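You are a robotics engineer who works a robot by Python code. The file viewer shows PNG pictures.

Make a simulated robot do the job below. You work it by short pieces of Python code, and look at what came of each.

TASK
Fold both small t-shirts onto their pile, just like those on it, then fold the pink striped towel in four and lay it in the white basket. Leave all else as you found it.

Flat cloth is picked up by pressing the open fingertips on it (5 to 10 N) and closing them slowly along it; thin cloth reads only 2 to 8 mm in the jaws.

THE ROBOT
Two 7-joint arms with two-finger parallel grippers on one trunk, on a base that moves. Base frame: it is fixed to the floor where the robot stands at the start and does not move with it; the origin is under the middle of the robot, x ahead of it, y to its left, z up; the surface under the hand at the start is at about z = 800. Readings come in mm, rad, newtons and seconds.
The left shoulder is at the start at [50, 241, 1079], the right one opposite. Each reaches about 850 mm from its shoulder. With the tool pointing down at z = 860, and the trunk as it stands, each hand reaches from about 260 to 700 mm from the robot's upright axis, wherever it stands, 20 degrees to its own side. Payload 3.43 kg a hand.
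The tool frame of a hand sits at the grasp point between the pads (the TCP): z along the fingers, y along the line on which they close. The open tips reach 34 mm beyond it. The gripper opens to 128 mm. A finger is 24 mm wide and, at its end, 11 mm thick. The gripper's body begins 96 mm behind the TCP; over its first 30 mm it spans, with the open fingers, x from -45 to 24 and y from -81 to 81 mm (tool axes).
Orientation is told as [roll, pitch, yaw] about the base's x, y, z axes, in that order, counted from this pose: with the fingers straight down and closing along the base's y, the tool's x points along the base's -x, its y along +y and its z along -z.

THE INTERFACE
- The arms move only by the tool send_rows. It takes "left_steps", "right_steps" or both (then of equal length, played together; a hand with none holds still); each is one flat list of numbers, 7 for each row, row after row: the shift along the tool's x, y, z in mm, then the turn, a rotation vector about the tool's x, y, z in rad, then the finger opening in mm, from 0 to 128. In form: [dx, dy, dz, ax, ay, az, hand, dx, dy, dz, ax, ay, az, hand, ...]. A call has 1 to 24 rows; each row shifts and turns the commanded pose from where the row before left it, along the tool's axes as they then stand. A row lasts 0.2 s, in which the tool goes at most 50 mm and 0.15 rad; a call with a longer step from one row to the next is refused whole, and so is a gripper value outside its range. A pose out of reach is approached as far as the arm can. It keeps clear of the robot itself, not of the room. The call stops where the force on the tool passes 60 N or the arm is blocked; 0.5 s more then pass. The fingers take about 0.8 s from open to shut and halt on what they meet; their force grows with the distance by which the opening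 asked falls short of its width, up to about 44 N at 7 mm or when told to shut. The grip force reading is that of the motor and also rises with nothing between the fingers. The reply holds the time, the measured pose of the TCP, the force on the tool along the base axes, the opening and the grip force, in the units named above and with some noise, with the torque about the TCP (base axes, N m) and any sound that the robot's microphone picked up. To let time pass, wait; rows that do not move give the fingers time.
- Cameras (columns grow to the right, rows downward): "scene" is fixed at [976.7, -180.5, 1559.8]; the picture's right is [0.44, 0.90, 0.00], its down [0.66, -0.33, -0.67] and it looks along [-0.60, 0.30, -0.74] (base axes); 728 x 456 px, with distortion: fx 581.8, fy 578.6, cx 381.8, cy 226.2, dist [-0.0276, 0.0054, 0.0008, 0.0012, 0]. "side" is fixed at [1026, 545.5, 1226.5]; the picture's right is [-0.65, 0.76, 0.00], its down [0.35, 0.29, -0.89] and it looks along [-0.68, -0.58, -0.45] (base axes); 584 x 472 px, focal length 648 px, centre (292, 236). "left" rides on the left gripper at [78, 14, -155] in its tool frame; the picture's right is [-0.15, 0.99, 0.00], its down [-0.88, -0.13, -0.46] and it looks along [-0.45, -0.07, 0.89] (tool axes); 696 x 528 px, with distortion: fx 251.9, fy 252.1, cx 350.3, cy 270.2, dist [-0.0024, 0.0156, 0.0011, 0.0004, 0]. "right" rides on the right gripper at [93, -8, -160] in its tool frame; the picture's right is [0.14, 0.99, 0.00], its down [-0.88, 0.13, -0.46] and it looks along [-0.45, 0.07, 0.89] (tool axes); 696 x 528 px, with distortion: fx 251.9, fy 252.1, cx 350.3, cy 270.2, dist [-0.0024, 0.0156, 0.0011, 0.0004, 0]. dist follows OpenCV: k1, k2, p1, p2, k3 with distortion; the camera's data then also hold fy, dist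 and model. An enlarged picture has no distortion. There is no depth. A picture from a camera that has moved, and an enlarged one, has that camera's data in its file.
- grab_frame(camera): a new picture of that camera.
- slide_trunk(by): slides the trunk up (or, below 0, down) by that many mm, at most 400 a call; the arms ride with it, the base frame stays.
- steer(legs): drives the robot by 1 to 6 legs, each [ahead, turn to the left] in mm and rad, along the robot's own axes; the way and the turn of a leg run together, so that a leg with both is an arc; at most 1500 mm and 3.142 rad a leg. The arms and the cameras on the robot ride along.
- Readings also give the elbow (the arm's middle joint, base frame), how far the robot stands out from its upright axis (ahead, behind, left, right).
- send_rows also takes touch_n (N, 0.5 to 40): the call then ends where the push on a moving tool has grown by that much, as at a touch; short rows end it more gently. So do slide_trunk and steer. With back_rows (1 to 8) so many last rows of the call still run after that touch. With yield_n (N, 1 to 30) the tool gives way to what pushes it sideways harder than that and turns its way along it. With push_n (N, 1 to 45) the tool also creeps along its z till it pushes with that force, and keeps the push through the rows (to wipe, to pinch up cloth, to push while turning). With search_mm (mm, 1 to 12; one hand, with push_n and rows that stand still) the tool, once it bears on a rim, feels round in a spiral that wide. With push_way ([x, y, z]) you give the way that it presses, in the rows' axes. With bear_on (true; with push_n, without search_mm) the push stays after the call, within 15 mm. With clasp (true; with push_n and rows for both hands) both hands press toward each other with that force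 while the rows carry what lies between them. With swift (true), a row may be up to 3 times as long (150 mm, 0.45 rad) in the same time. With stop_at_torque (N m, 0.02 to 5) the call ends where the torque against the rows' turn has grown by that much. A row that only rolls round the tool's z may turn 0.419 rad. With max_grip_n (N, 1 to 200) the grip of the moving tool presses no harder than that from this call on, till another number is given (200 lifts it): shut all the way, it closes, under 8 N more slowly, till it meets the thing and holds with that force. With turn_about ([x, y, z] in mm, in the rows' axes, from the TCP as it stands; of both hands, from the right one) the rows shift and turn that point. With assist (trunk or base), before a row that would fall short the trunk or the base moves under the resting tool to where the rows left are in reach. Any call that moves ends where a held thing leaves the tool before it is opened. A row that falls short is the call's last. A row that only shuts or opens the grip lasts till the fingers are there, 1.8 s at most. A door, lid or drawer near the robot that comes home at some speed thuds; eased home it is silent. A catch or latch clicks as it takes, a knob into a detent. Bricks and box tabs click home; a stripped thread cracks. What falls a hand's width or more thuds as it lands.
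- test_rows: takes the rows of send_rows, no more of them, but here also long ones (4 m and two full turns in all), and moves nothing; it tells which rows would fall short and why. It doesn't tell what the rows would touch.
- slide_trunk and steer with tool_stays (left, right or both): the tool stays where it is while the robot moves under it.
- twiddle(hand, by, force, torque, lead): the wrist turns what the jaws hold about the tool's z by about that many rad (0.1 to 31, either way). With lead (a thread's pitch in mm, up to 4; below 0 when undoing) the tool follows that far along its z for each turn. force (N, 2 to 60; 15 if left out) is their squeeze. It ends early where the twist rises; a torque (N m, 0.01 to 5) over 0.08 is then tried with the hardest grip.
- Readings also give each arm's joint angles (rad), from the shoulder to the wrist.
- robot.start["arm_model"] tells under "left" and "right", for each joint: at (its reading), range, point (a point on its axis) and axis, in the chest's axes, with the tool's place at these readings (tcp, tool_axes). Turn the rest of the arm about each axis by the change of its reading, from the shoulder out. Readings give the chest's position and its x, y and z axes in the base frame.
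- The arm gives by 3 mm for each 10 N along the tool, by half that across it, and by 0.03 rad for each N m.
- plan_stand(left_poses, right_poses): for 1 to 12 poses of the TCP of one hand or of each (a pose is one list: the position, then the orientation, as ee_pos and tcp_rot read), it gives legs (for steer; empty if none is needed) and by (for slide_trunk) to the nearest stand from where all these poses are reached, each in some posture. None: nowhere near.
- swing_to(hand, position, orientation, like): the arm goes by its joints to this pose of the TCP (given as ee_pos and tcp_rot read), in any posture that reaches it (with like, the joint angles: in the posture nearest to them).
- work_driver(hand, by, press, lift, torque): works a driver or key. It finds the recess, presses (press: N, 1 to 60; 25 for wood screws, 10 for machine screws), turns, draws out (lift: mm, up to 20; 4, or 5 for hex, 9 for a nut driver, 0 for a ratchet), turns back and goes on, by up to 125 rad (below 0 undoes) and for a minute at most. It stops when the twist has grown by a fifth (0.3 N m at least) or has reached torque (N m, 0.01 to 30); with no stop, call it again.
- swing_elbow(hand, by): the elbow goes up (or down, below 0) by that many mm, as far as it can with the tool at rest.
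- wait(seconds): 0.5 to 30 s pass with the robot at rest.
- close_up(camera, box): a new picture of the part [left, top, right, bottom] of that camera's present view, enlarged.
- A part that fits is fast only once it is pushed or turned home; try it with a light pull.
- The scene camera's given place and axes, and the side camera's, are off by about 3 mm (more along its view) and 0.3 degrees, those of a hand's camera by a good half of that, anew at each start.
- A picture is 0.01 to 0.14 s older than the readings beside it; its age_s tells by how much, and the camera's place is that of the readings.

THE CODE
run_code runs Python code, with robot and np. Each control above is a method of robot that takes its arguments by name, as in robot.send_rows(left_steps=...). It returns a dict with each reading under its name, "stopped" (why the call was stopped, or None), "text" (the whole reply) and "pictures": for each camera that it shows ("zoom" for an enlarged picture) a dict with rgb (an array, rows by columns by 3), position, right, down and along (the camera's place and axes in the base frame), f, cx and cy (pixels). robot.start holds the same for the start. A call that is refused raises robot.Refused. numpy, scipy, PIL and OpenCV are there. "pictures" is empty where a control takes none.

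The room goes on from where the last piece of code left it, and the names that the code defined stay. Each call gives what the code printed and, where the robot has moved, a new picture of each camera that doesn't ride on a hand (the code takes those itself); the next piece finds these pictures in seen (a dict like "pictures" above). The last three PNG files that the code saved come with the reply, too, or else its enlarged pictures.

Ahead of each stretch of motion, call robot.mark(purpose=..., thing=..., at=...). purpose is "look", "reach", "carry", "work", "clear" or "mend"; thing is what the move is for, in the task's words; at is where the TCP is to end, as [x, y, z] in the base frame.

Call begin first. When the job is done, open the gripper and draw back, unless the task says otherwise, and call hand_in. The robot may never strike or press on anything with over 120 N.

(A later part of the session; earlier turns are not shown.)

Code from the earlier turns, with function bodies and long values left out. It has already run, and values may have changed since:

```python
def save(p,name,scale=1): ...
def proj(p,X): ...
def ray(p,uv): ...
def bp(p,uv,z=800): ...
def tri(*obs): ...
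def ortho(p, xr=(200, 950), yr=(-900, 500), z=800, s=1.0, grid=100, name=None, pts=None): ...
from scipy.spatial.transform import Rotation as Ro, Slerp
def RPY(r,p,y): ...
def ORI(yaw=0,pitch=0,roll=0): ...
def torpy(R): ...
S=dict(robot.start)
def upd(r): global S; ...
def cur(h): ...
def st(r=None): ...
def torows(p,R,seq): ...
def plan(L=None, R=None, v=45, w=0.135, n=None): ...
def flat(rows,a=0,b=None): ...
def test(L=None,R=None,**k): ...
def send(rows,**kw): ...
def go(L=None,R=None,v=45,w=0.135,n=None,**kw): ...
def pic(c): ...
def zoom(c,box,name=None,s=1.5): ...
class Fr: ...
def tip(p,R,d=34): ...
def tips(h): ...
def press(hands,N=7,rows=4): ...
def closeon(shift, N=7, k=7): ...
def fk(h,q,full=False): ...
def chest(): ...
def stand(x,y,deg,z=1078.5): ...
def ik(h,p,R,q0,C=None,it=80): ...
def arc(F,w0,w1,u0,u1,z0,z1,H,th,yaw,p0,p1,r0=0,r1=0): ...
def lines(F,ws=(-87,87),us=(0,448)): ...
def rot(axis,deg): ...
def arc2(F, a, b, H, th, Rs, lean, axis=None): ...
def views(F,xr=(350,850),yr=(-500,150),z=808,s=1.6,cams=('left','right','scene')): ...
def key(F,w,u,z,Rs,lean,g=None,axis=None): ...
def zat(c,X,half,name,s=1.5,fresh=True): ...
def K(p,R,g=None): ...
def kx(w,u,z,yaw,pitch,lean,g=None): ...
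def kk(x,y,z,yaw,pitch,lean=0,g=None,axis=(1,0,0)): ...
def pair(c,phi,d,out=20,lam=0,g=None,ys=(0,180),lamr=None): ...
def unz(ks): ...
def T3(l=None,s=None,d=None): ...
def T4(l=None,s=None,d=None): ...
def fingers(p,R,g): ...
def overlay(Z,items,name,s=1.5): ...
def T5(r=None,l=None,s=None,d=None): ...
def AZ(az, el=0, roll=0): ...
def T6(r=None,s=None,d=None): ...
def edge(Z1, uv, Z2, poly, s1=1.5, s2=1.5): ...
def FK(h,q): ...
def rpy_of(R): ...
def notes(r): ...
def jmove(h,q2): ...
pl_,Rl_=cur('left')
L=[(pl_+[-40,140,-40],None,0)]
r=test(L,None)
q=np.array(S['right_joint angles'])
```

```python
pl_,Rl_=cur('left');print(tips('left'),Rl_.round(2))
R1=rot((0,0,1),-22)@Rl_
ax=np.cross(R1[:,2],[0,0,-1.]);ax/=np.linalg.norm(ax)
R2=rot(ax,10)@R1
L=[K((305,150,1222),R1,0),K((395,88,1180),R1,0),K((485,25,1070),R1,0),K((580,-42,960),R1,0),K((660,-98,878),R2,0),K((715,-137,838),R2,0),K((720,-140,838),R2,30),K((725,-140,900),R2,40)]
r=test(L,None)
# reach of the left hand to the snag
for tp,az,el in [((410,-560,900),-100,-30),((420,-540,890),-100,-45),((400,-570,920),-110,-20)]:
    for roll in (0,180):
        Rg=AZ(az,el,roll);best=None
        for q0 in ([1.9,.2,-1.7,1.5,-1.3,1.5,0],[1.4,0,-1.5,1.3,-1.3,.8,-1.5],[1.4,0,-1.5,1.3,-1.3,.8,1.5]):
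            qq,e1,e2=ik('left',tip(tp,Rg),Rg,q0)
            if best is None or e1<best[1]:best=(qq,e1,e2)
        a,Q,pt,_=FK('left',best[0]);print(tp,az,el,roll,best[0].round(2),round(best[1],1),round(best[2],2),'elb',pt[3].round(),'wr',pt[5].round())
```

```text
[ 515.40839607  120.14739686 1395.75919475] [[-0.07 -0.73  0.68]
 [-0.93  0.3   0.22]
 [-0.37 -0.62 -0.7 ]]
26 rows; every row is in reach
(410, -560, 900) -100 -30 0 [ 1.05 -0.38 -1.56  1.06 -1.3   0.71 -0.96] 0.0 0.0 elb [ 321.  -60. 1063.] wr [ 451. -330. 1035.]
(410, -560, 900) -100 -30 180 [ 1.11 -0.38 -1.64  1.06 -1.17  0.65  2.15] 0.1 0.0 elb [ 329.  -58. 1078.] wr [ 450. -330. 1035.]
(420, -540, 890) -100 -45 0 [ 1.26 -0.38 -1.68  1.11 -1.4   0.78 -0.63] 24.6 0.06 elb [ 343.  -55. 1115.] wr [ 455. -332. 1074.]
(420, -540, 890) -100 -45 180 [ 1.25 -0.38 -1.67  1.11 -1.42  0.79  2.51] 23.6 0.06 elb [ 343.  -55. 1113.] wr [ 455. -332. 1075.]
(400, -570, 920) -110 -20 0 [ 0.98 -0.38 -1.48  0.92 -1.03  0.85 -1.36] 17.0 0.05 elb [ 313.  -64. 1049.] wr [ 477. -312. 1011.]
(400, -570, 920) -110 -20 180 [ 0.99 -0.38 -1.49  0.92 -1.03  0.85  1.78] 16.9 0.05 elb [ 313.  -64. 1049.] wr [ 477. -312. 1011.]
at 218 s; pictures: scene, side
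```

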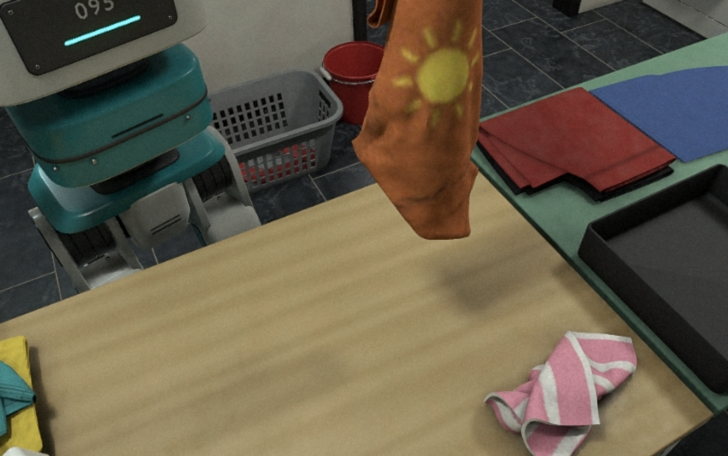

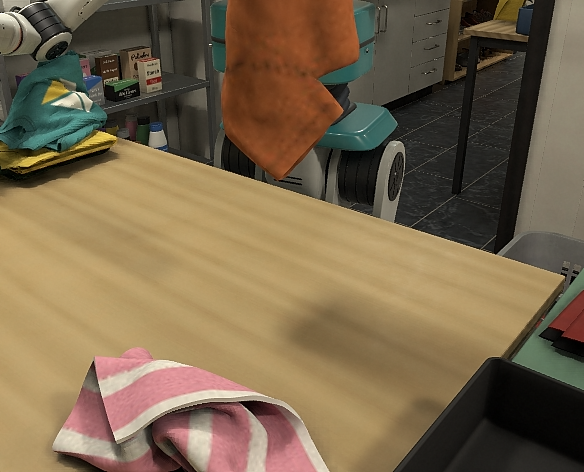

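```python
robot.mark(purpose='work',thing='orange t-shirt',at=[float(v) for v in L[5][0]])
notes(go(L[:6],None,v=[45,35,42,42,40,30]));st()
robot.mark(purpose='clear',thing='orange t-shirt',at=[700,-150,960])
notes(go([K((720,-140,836),R2,34),K((716,-140,880),R2,44),K((690,-150,940),R2,50)],None,n=[3,1,2]));st()
ortho(pic('scene'),(230,880),(-450,380),810,1.5,100,'a.png');save(pic('left'),'b.png',1.7);zat('side',(540,-10,820),200,'c.png')
```

```text
! left joints allow a turn about the tool's z of: [2.094, -4.538]
  ! stops so far: 2
t 223.9 stop None base [65.3, -241.3, 0.27] chest [66.9, -242.4, 1202.2]
  left [ 694.9 -136.6  865.9] rpy [-32.1 -17.6  60.3] F [-3.1  1.3 -0.1] w 3.3 gf 30.9 elb [353.0, 67.0, 1164.0] q [ 1.47  0.   -1.94  1.1  -2.09  0.81 -1.01]
  right [ 849.2 -350.4 1083.6] rpy [-88.4  75.1 118.1] F [ 0.9 -2.6  0.7] w 56.4 gf 0.0 elb [385.0, -602.0, 1017.0] q [ 0.64  0.69 -0.45  1.5  -2.68  0.3   0.63]
  ! left joints allow a turn about the tool's z of: [2.094, -4.538]
  ! stops so far: 2
t 225.7 stop None base [65.3, -241.3, 0.27] chest [67.0, -242.4, 1202.2]
  left [ 670.3 -147.6  967.6] rpy [-32.  -17.6  60.9] F [-0.7  0.1 -1.3] w 49.8 gf 0.1 elb [349.0, 89.0, 1226.0] q [ 1.66  0.08 -1.85  1.34 -2.    1.   -0.96]
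  right [ 849.4 -350.7 1083.4] rpy [-88.4  75.1 118.1] F [ 0.8 -2.5  0.5] w 56.4 gf 0.1 elb [385.0, -603.0, 1017.0] q [ 0.64  0.69 -0.45  1.5  -2.68  0.3   0.63]
at 226 s; pictures: scene, side, a.png, b.png, c.png
```

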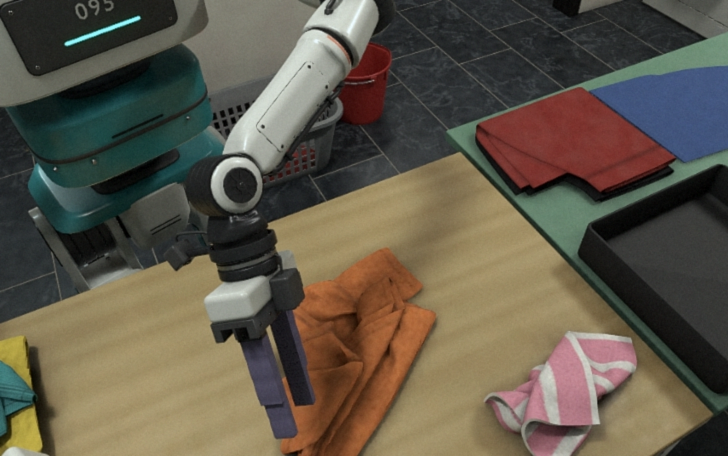

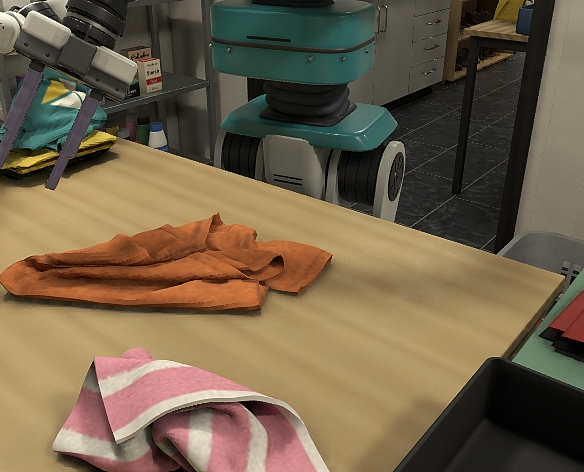

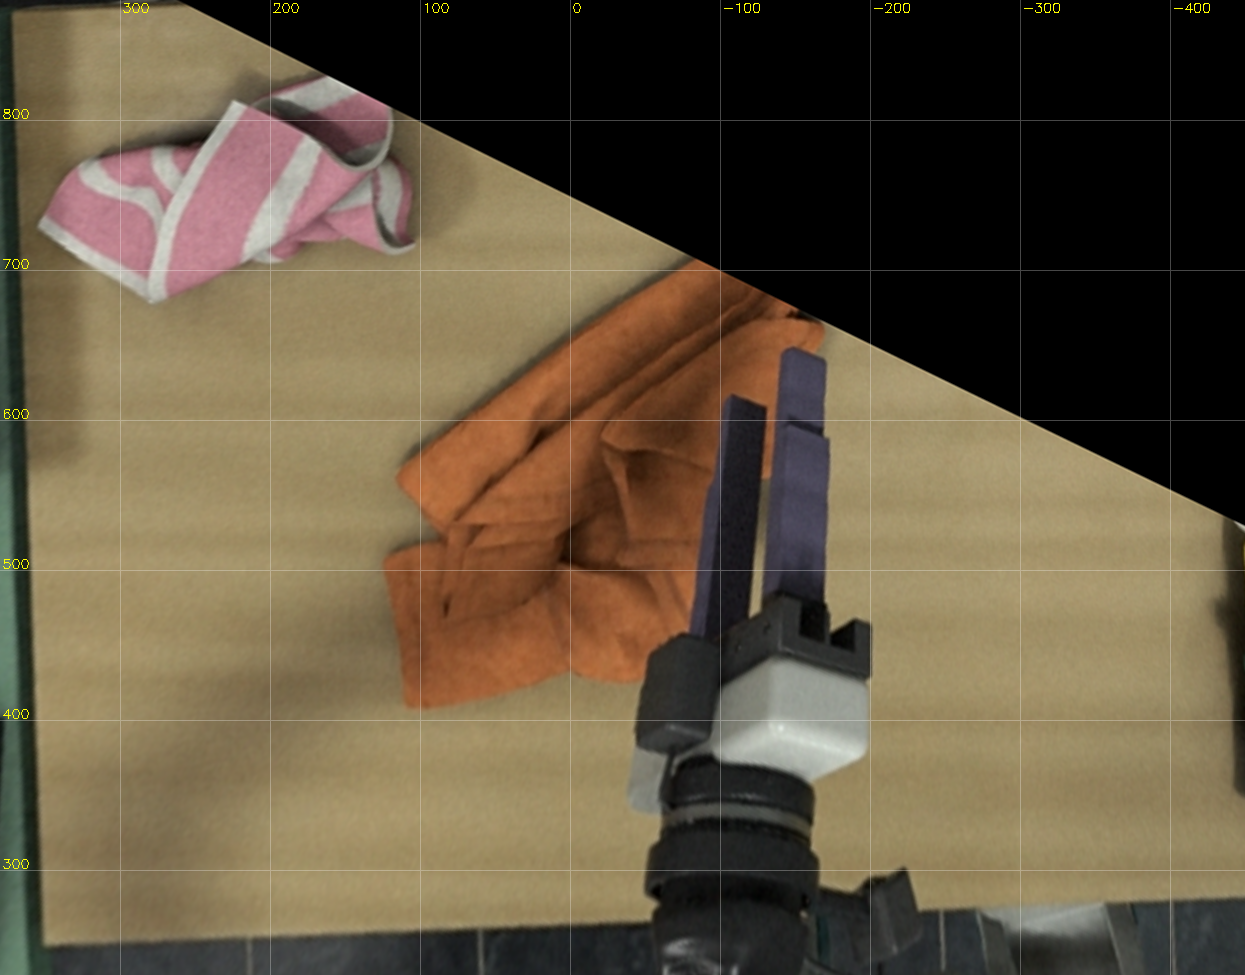

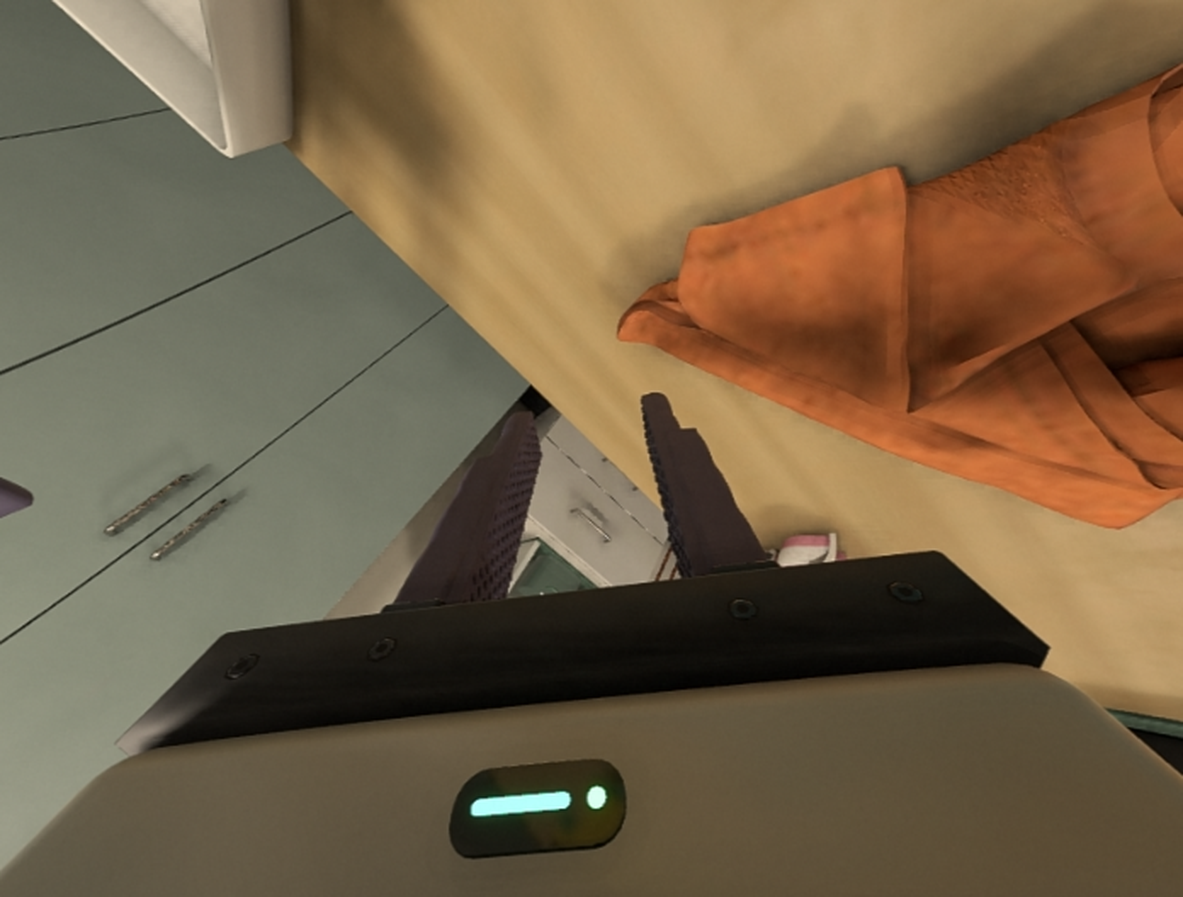

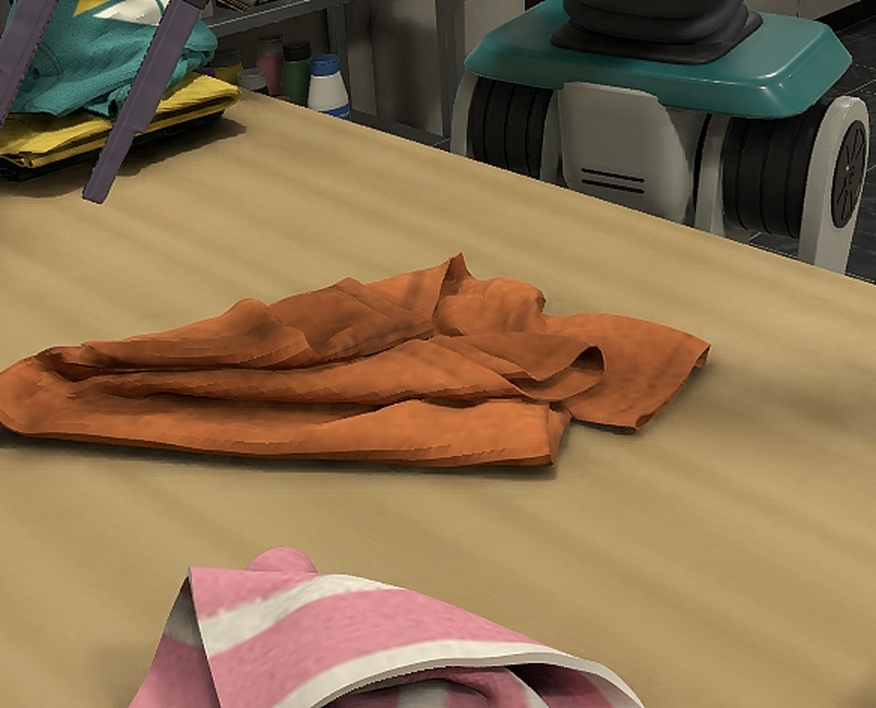

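```python
RP=AZ(-98,-33)
print(cur('left')[1].round(2),RP.round(2))
L=[K((600,-250,945),AZ(-50,-45,-35),20),K((440,-405,930),RP,0)]
r=test(L+[K((405,-520,850),RP,0)],None)
print(Ro.from_matrix(cur('left')[1].T@L[0][1]).magnitude(),Ro.from_matrix(L[0][1].T@L[1][1]).magnitude(),Ro.from_matrix(cur('left')[1].T@L[1][1]).magnitude())
for roll in (-90,90,180):
    Rg=AZ(-98,-33,roll);print(roll,Ro.from_matrix(cur('left')[1].T@Rg).magnitude());test([K((440,-405,930),Rg,0),K((405,-520,850),Rg,0)],None)
```

```text
[[-0.46 -0.66  0.59]
 [-0.83  0.55 -0.03]
 [-0.3  -0.5  -0.81]] [[-0.08 -0.99 -0.12]
 [-0.54  0.14 -0.83]
 [ 0.84  0.   -0.54]]
30 rows; every row is in reach
2.1268482887131874 1.3215398180555178 1.3875384849131693
-90 2.510129791791928
23 rows; every row is in reach
90 1.3624751846034877
15 rows; every row is in reach
180 2.4695972676219187
23 rows; left hand would fall short: row 22, 23 (row 22: the arm would meet the robot's body; short by 36.0 mm and 0.0 rad; another posture of the arm reaches the last pose; with assist the robot looks for a place from which the rows are in reach)
at 226 s; pictures: scene, side
```

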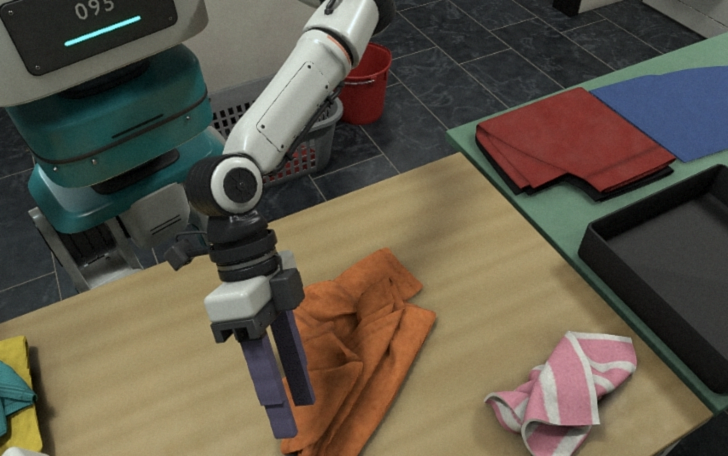

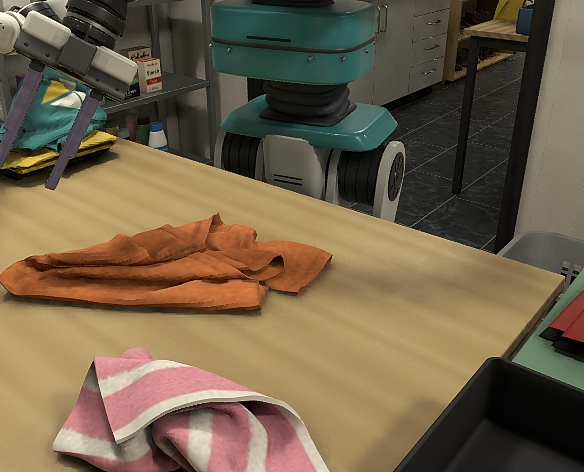

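```python
L=[K((440,-410,925),RP,0)]
r=test(L,None)
if 'every row' in r['text']:
    robot.mark(purpose='mend',thing='teal t-shirt',at=[float(v) for v in L[0][0]])
    notes(go(L,None));st()
    save(pic('left'),'a.png',1.7);Za=zat('left',(410,-570,900),150,'b.png');Zd=zoom('side',[0,0,240,194],'c.png')
```

```text
11 rows; every row is in reach
  ! left joints allow a turn about the tool's z of: [2.094, -5.236]
  ! stops so far: 2
t 228.3 stop None base [65.3, -241.3, 0.27] chest [66.9, -242.3, 1204.3]
  left [ 444.3 -381.8  945.1] rpy [ 0.1 57.4 82. ] F [ 1.5 -0.1  0.8] w 0.0 gf 34.5 elb [325.0, 77.0, 1077.0] q [ 1.14  0.06 -1.48  1.47 -1.29  0.81 -0.88]
  right [ 849.3 -350.5 1083.7] rpy [-88.4  75.1 118.1] F [ 1.2 -1.5  0.1] w 56.4 gf 0.2 elb [384.0, -602.0, 1018.0] q [ 0.64  0.69 -0.45  1.5  -2.69  0.3   0.63]
at 228 s; pictures: scene, side, a.png, b.png, c.png
```

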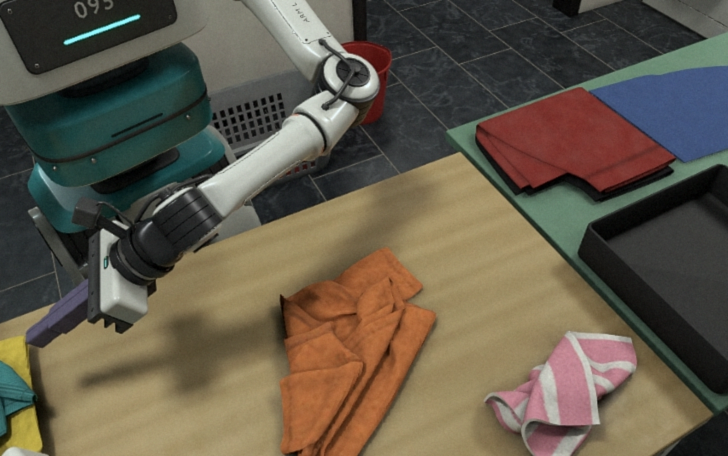

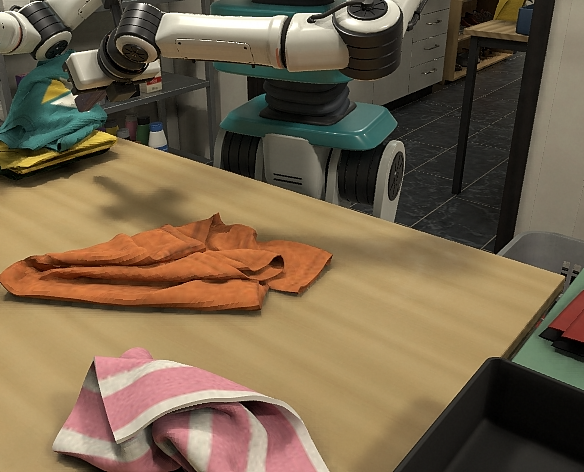

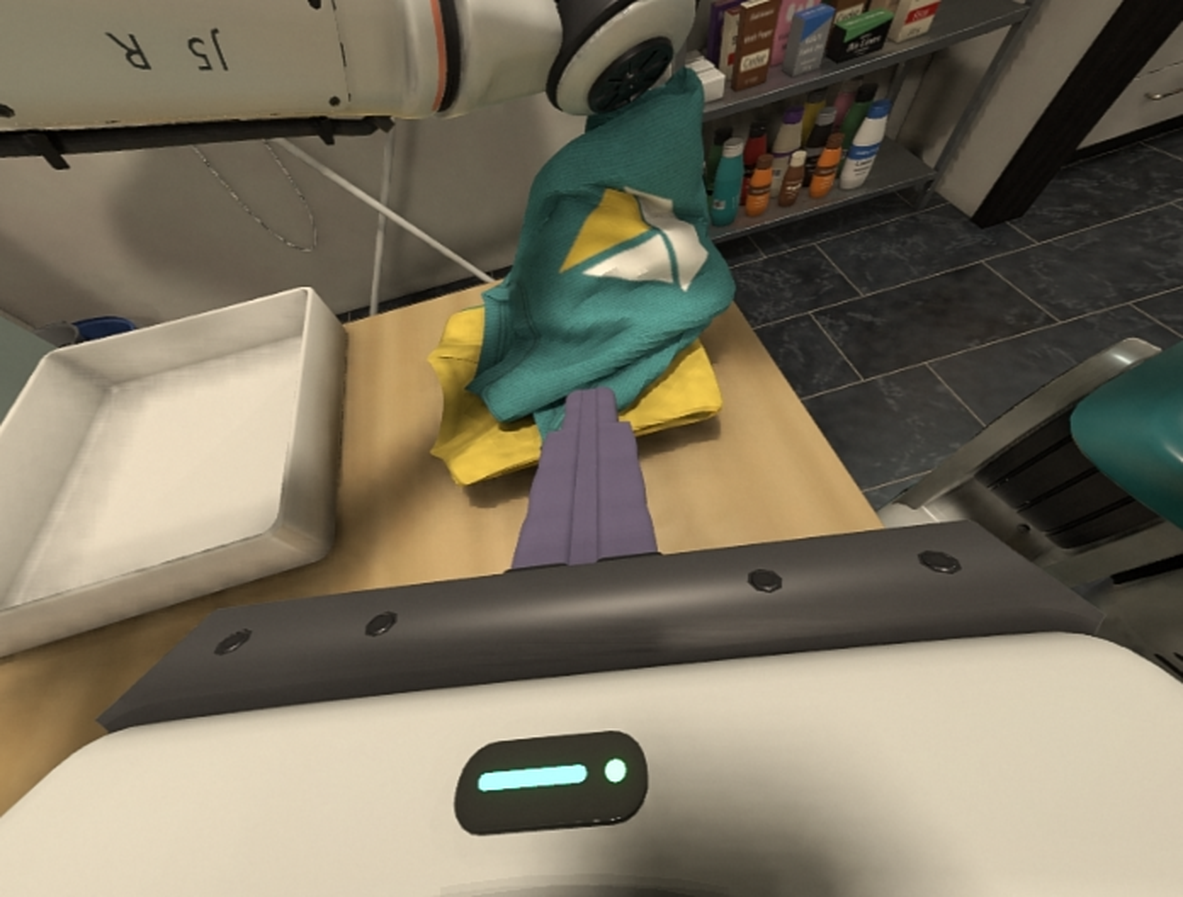

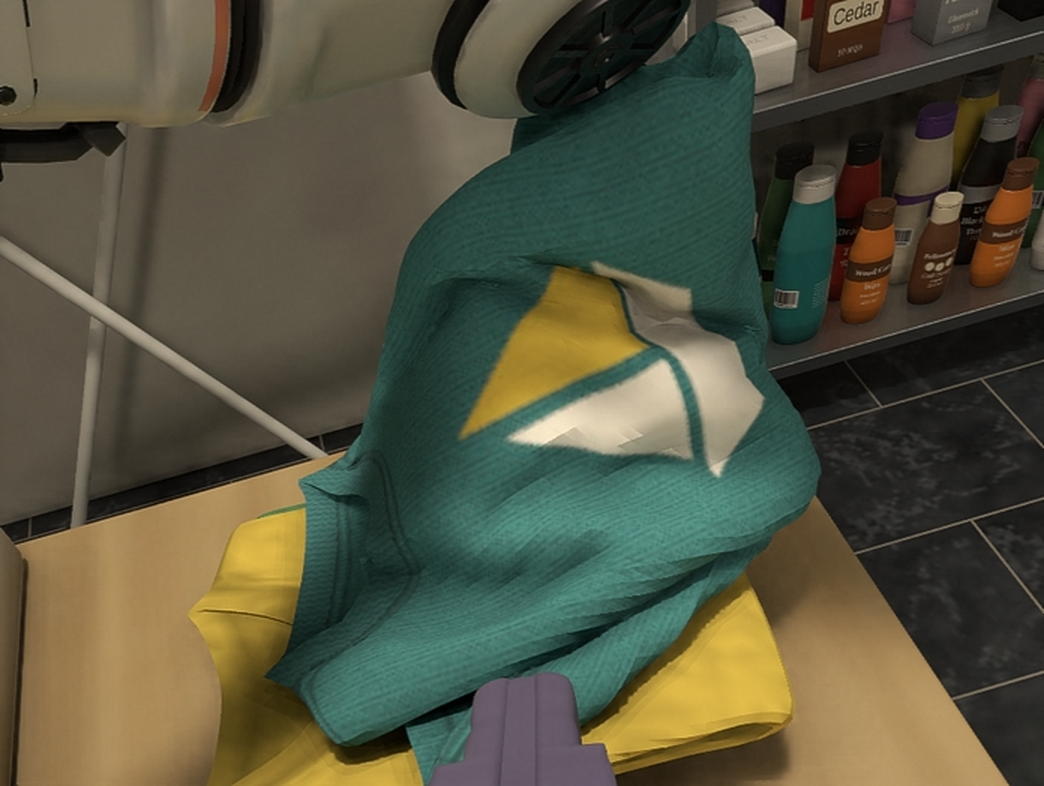

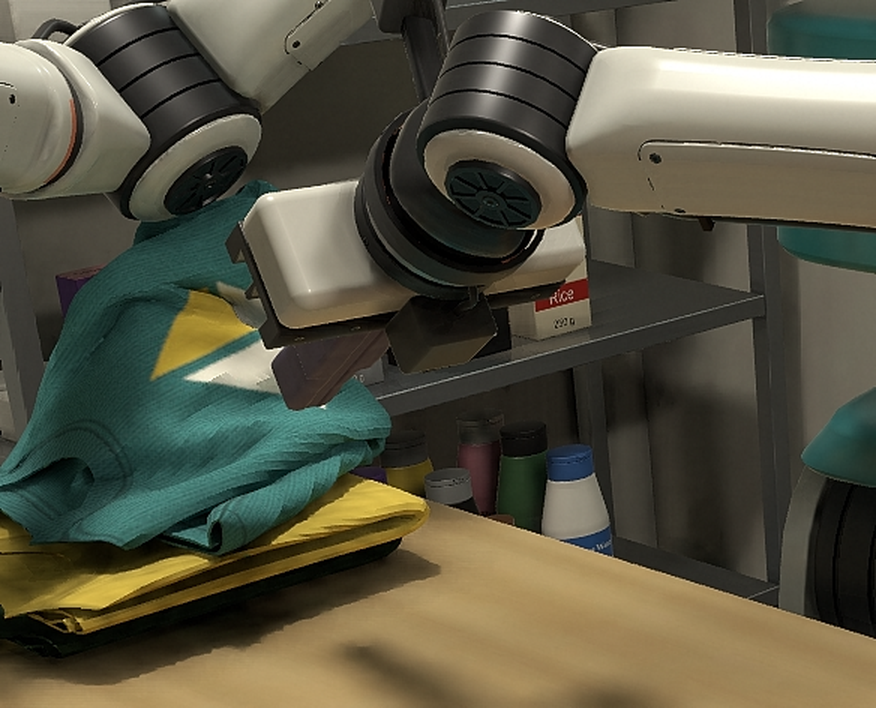

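```python
def T7(l,d): return tri((Za,np.array(l)/1.5),(Zd,np.array(d)/1.5))
print('hull corner',T7((718,476),(325,410)))
print('mast top',T7((463,437),(152,381)))
print('nose corner',T7((820,470),(391,425)))
print('nose low',T7((775,535),(378,462)))
print('yellow nose corner',T7((790,715),(428,510)))
print('yellow collar',T7((190,611),(0,548)))
print('shoulder',T7((335,745),(130,550)))
print('collar tip',T7((268,676),(30,543)))
print('top corner',T7((720,25),(262,183)))
print('elbow rim',T7((510,117),(145,222)))
Zb=zat('left',(350,-530,870),50,'a.png');Ze=zoom('side',[60,85,130,142],'b.png')
Zc=zoom('scene',[0,325,110,456],'c.png')
```

```text
hull corner (array([ 351.5, -539.2,  871.7]), [1.8, 1.8])
mast top (array([ 436.3, -555. ,  901.4]), [2.1, 2.1])
nose corner (array([ 305.5, -551.3,  851.2]), [1.3, 1.3])
nose low (array([ 326.7, -536.5,  838.4]), [0.8, 0.8])
yellow nose corner (array([ 351.4, -457.1,  835.2]), [1.8, 1.8])
yellow collar (array([ 542.9, -544.1,  853.7]), [10.3, 10.3])
shoulder (array([ 503.6, -481.2,  849.1]), [0.0, 0.0])
collar tip (array([ 527.7, -524.9,  847.2]), [2.9, 2.9])
top corner (array([ 339.7, -588.9,  980.6]), [0.6, 0.6])
elbow rim (array([ 399.4, -604.1,  967. ]), [1.8, 1.8])
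at 228 s; pictures: a.png, b.png, c.png
```

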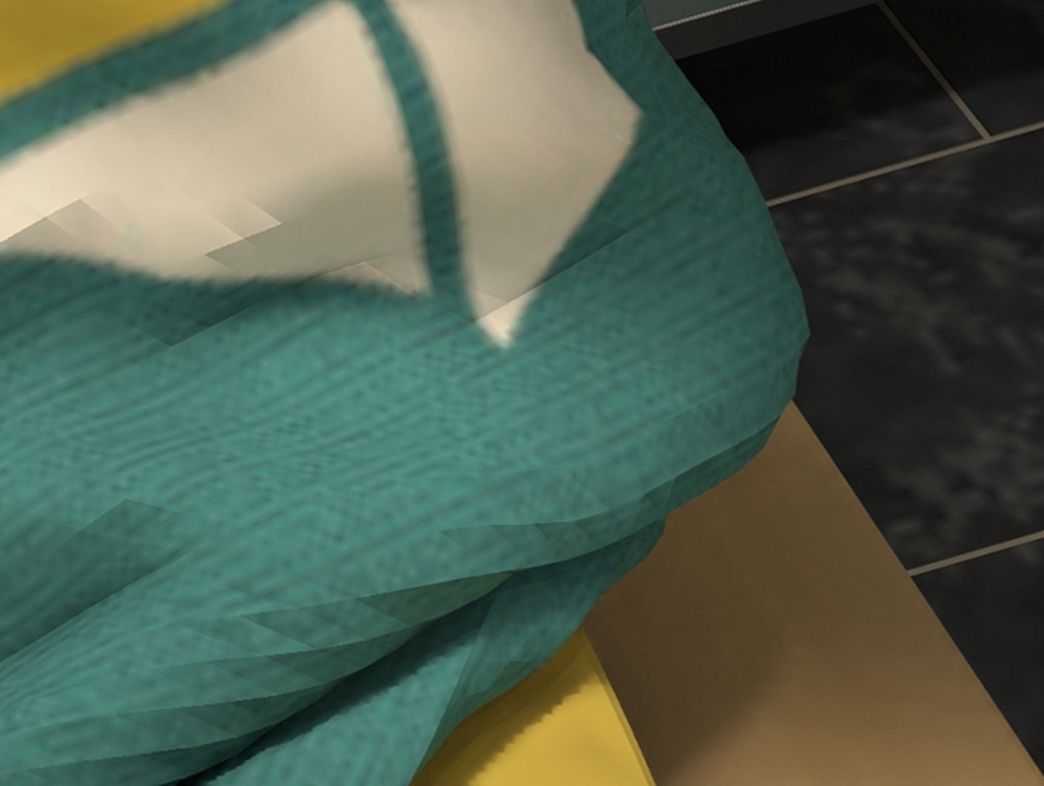

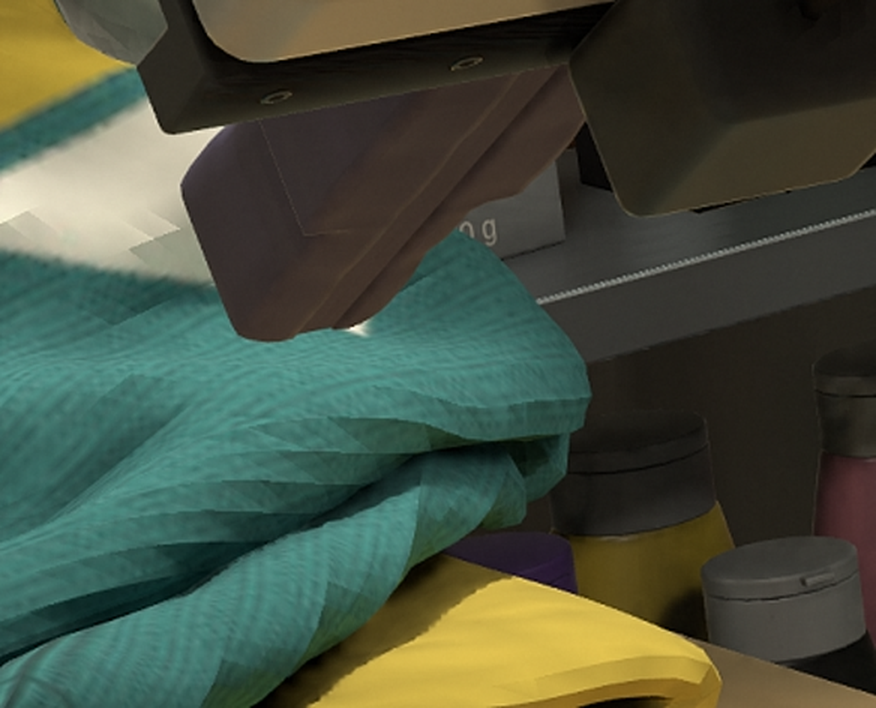

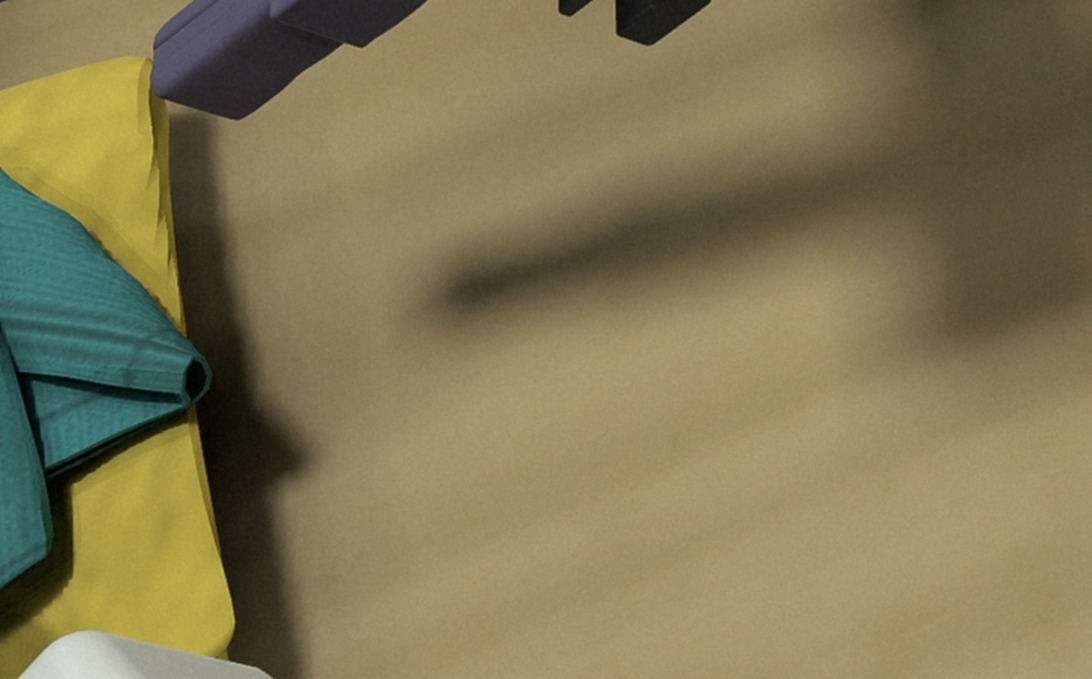

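```python
for az,el in[(-98,-33),(-103,-33),(-103,-28),(-108,-30)]:
    Rg=AZ(az,el);print(az,el);test([K((398,-510,900),Rg,0),K((388,-543,880),Rg,0),K((388,-543,842),Rg,0)],None)
Rg=AZ(-103,-30)
overlay(Za,[((388,-543,868),Rg,0)],'a.png')
```

```text
-98 -33
5 rows; left hand would fall short: row 4, 5 (row 4: the arm would meet the robot's body; short by 11.0 mm and 0.0 rad; the last pose is in reach with the trunk moved by -100.0 mm; with assist the robot looks for a place from which the rows are in reach)
-103 -33
5 rows; left hand would fall short: row 4, 5 (row 4: the arm would meet the robot's body; short by 26.0 mm and 0.0 rad; no clear posture reaches the last pose from here; it does with the tool turned by [-0.035, -0.14, 0.227] rad about the base axes; with assist the robot looks for a place from which the rows are in reach)
-103 -28
5 rows; left hand would fall short: row 4, 5 (row 4: the arm would meet the robot's body; short by 20.0 mm and 0.0 rad; the last pose is in reach with the trunk moved by -250.0 mm; with assist the robot looks for a place from which the rows are in reach)
-108 -30
5 rows; left hand would fall short: row 4, 5 (row 4: the arm would meet the robot's body; short by 40.0 mm and 0.0 rad; no clear posture reaches the last pose from here; it does with the tool turned by [-0.087, -0.244, 0.454] rad about the base axes; with assist the robot looks for a place from which the rows are in reach)
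at 228 s; pictures: scene, side, a.png
```

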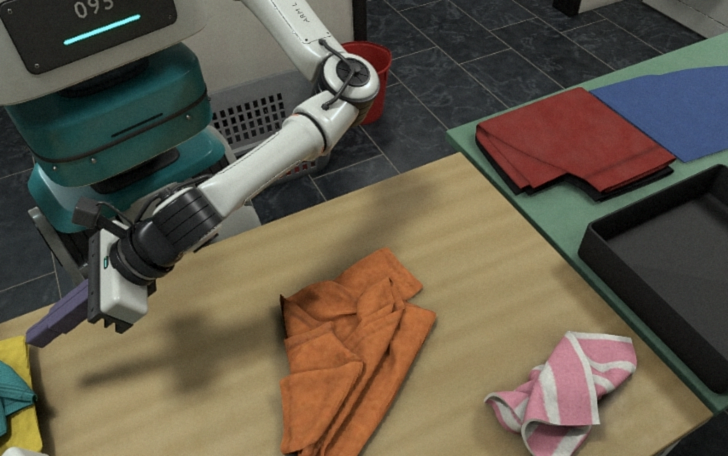

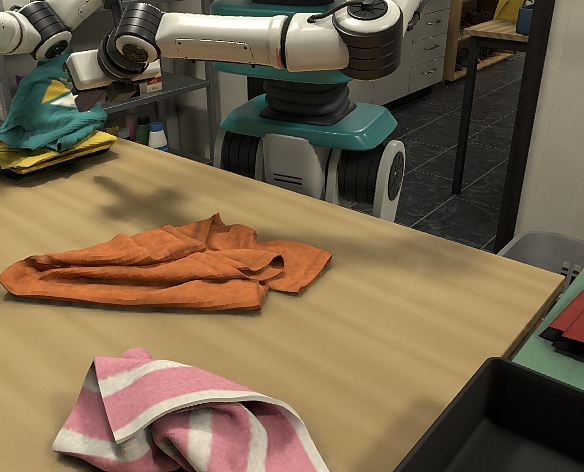

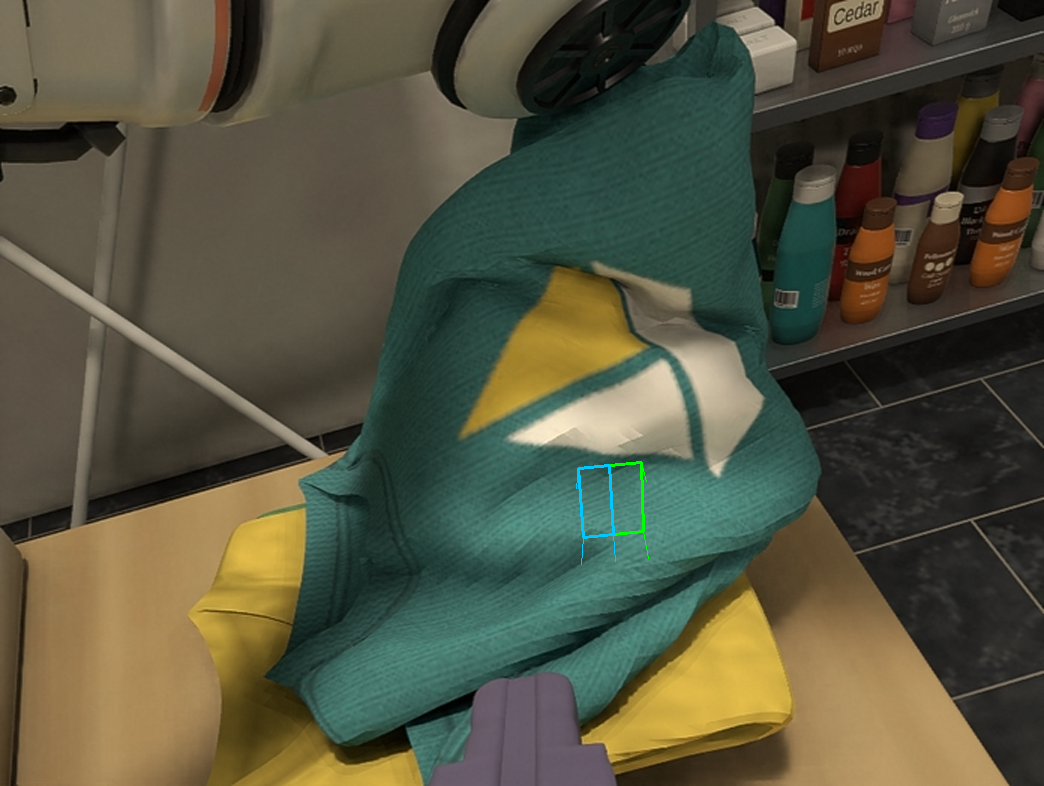

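```python
for az,el,x,y in[(-92,-30,392,-545),(-87,-30,392,-545),(-87,-25,392,-548),(-82,-30,392,-548)]:
    Rg=AZ(az,el);print(az,el);r=test([K((x+8,y+33,902),Rg,0),K((x,y,885),Rg,0),K((x,y,835),Rg,0)],None)
```

```text
-92 -30
6 rows; left hand would fall short: row 5, 6 (row 5: the arm would meet the robot's body; short by 8.0 mm and 0.0 rad; another posture of the arm reaches the last pose; with assist the robot looks for a place from which the rows are in reach)
-87 -30
6 rows; every row is in reach
-87 -25
6 rows; every row is in reach
-82 -30
6 rows; every row is in reach
at 228 s; pictures: scene, side
```

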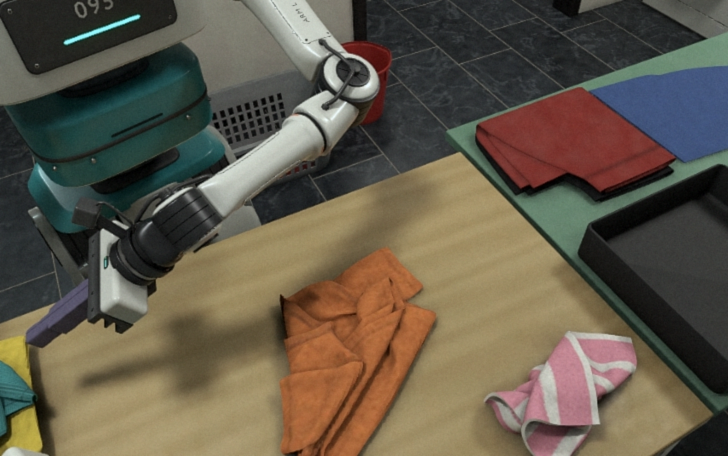

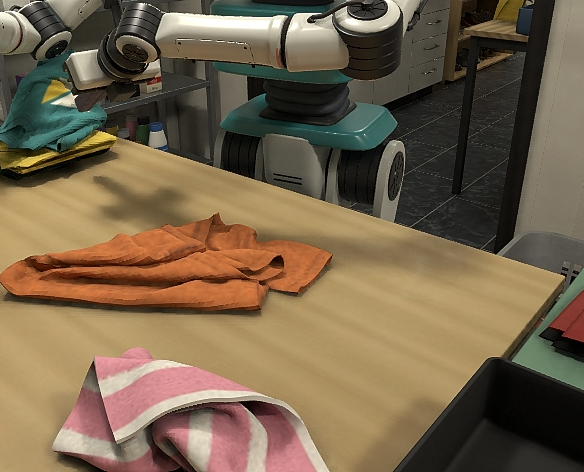

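```python
Rg=AZ(-85,-30)
L=[K((398,-512,905),Rg,0),K((394,-546,888),Rg,0),K((394,-546,862),Rg,0)]
robot.mark(purpose='mend',thing='teal t-shirt',at=[float(v) for v in L[-1][0]])
r=go(L,None,v=[45,30,15]);notes(r)
if not r['stopped']:
    r=send({'left':[[0,0,0,0,0,0,0]]*6},push_n=12,push_way=[float(v) for v in Rg.T@np.array([0,0,-1.])],bear_on=True);notes(r)
st();print(tips('left'))
zat('left',(400,-570,900),150,'b.png');
```

```text
! left joints allow a turn about the tool's z of: [0.349, -2.094]
  ! stops so far: 2
  ! left joints allow a turn about the tool's z of: [0.175, -2.094]
  ! stops so far: 2
t 232.0 stop None base [65.3, -241.3, 0.27] chest [66.6, -241.9, 1204.3]
  left [ 390.4 -517.7  876.2] rpy [ 0.2 60.5 95.1] F [ 1.7  1.1 11.4] w 0.0 gf 34.1 elb [318.0, -23.0, 1048.0] q [ 1.03 -0.25 -1.78  1.36 -1.97  0.36 -0.12]
  right [ 849.  -350.1 1083.8] rpy [-88.4  75.1 118. ] F [ 1.3 -2.6  0.3] w 56.4 gf 0.1 elb [384.0, -602.0, 1018.0] q [ 0.64  0.69 -0.45  1.5  -2.69  0.3   0.63]
[ 392.90085706 -547.18757896  859.45997608]
at 232 s; pictures: scene, side, b.png
```

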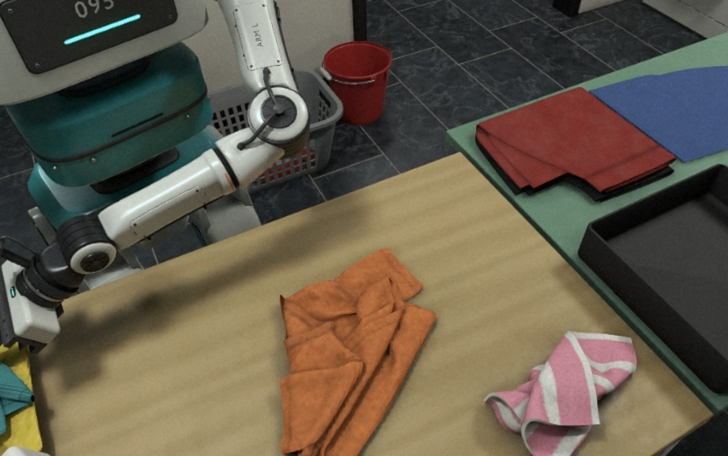

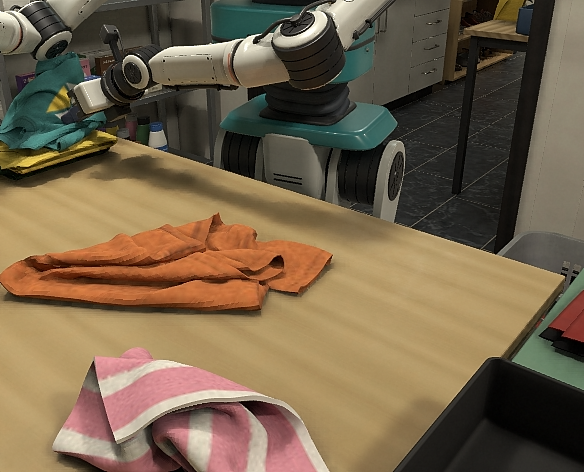

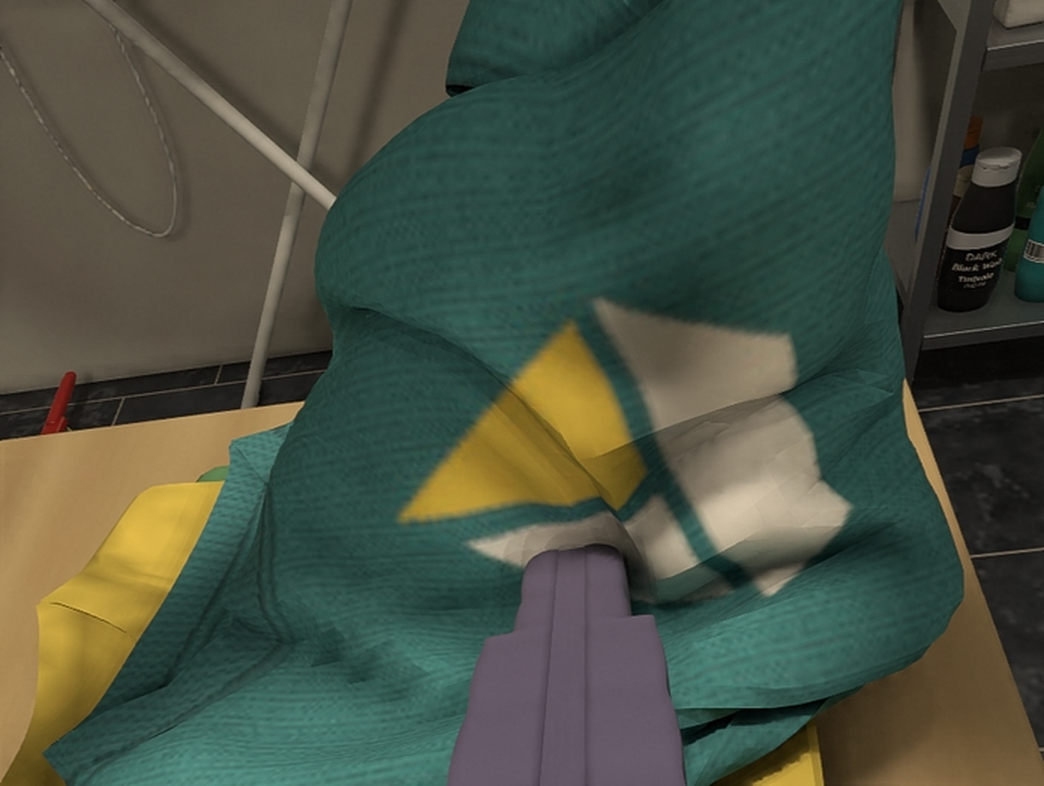

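```python
robot.mark(purpose='mend',thing='teal t-shirt',at=[float(v) for v in cur('right')[0]])
r=upd(robot.swing_elbow(hand='right',by=35));notes(r);st()
zoom('side',[0,0,200,162],'a.png');zat('left',(400,-570,900),220,'b.png');
```

```text
! right hand out of reach, approached as far as the arm can: row 1
  ! the right forearm leant on something, up to 7 N
  ! stops so far: 2
t 232.7 stop None base [65.3, -241.3, 0.27] chest [66.6, -241.9, 1202.9]
  left [ 390.3 -518.   877.3] rpy [ 0.2 60.7 95.1] F [ 1.4  0.4 11.8] w 0.0 gf 33.8 elb [319.0, -23.0, 1047.0] q [ 1.03 -0.25 -1.78  1.37 -1.97  0.36 -0.12]
  right [ 848.9 -349.7 1083.6] rpy [-88.6  75.1 117.9] F [ 2.6 -3.5 -0.4] w 56.4 gf 0.0 elb [387.0, -612.0, 1028.0] q [ 0.67  0.73 -0.53  1.5  -2.8   0.28  0.81]
at 234 s; pictures: scene, side, a.png, b.png
```

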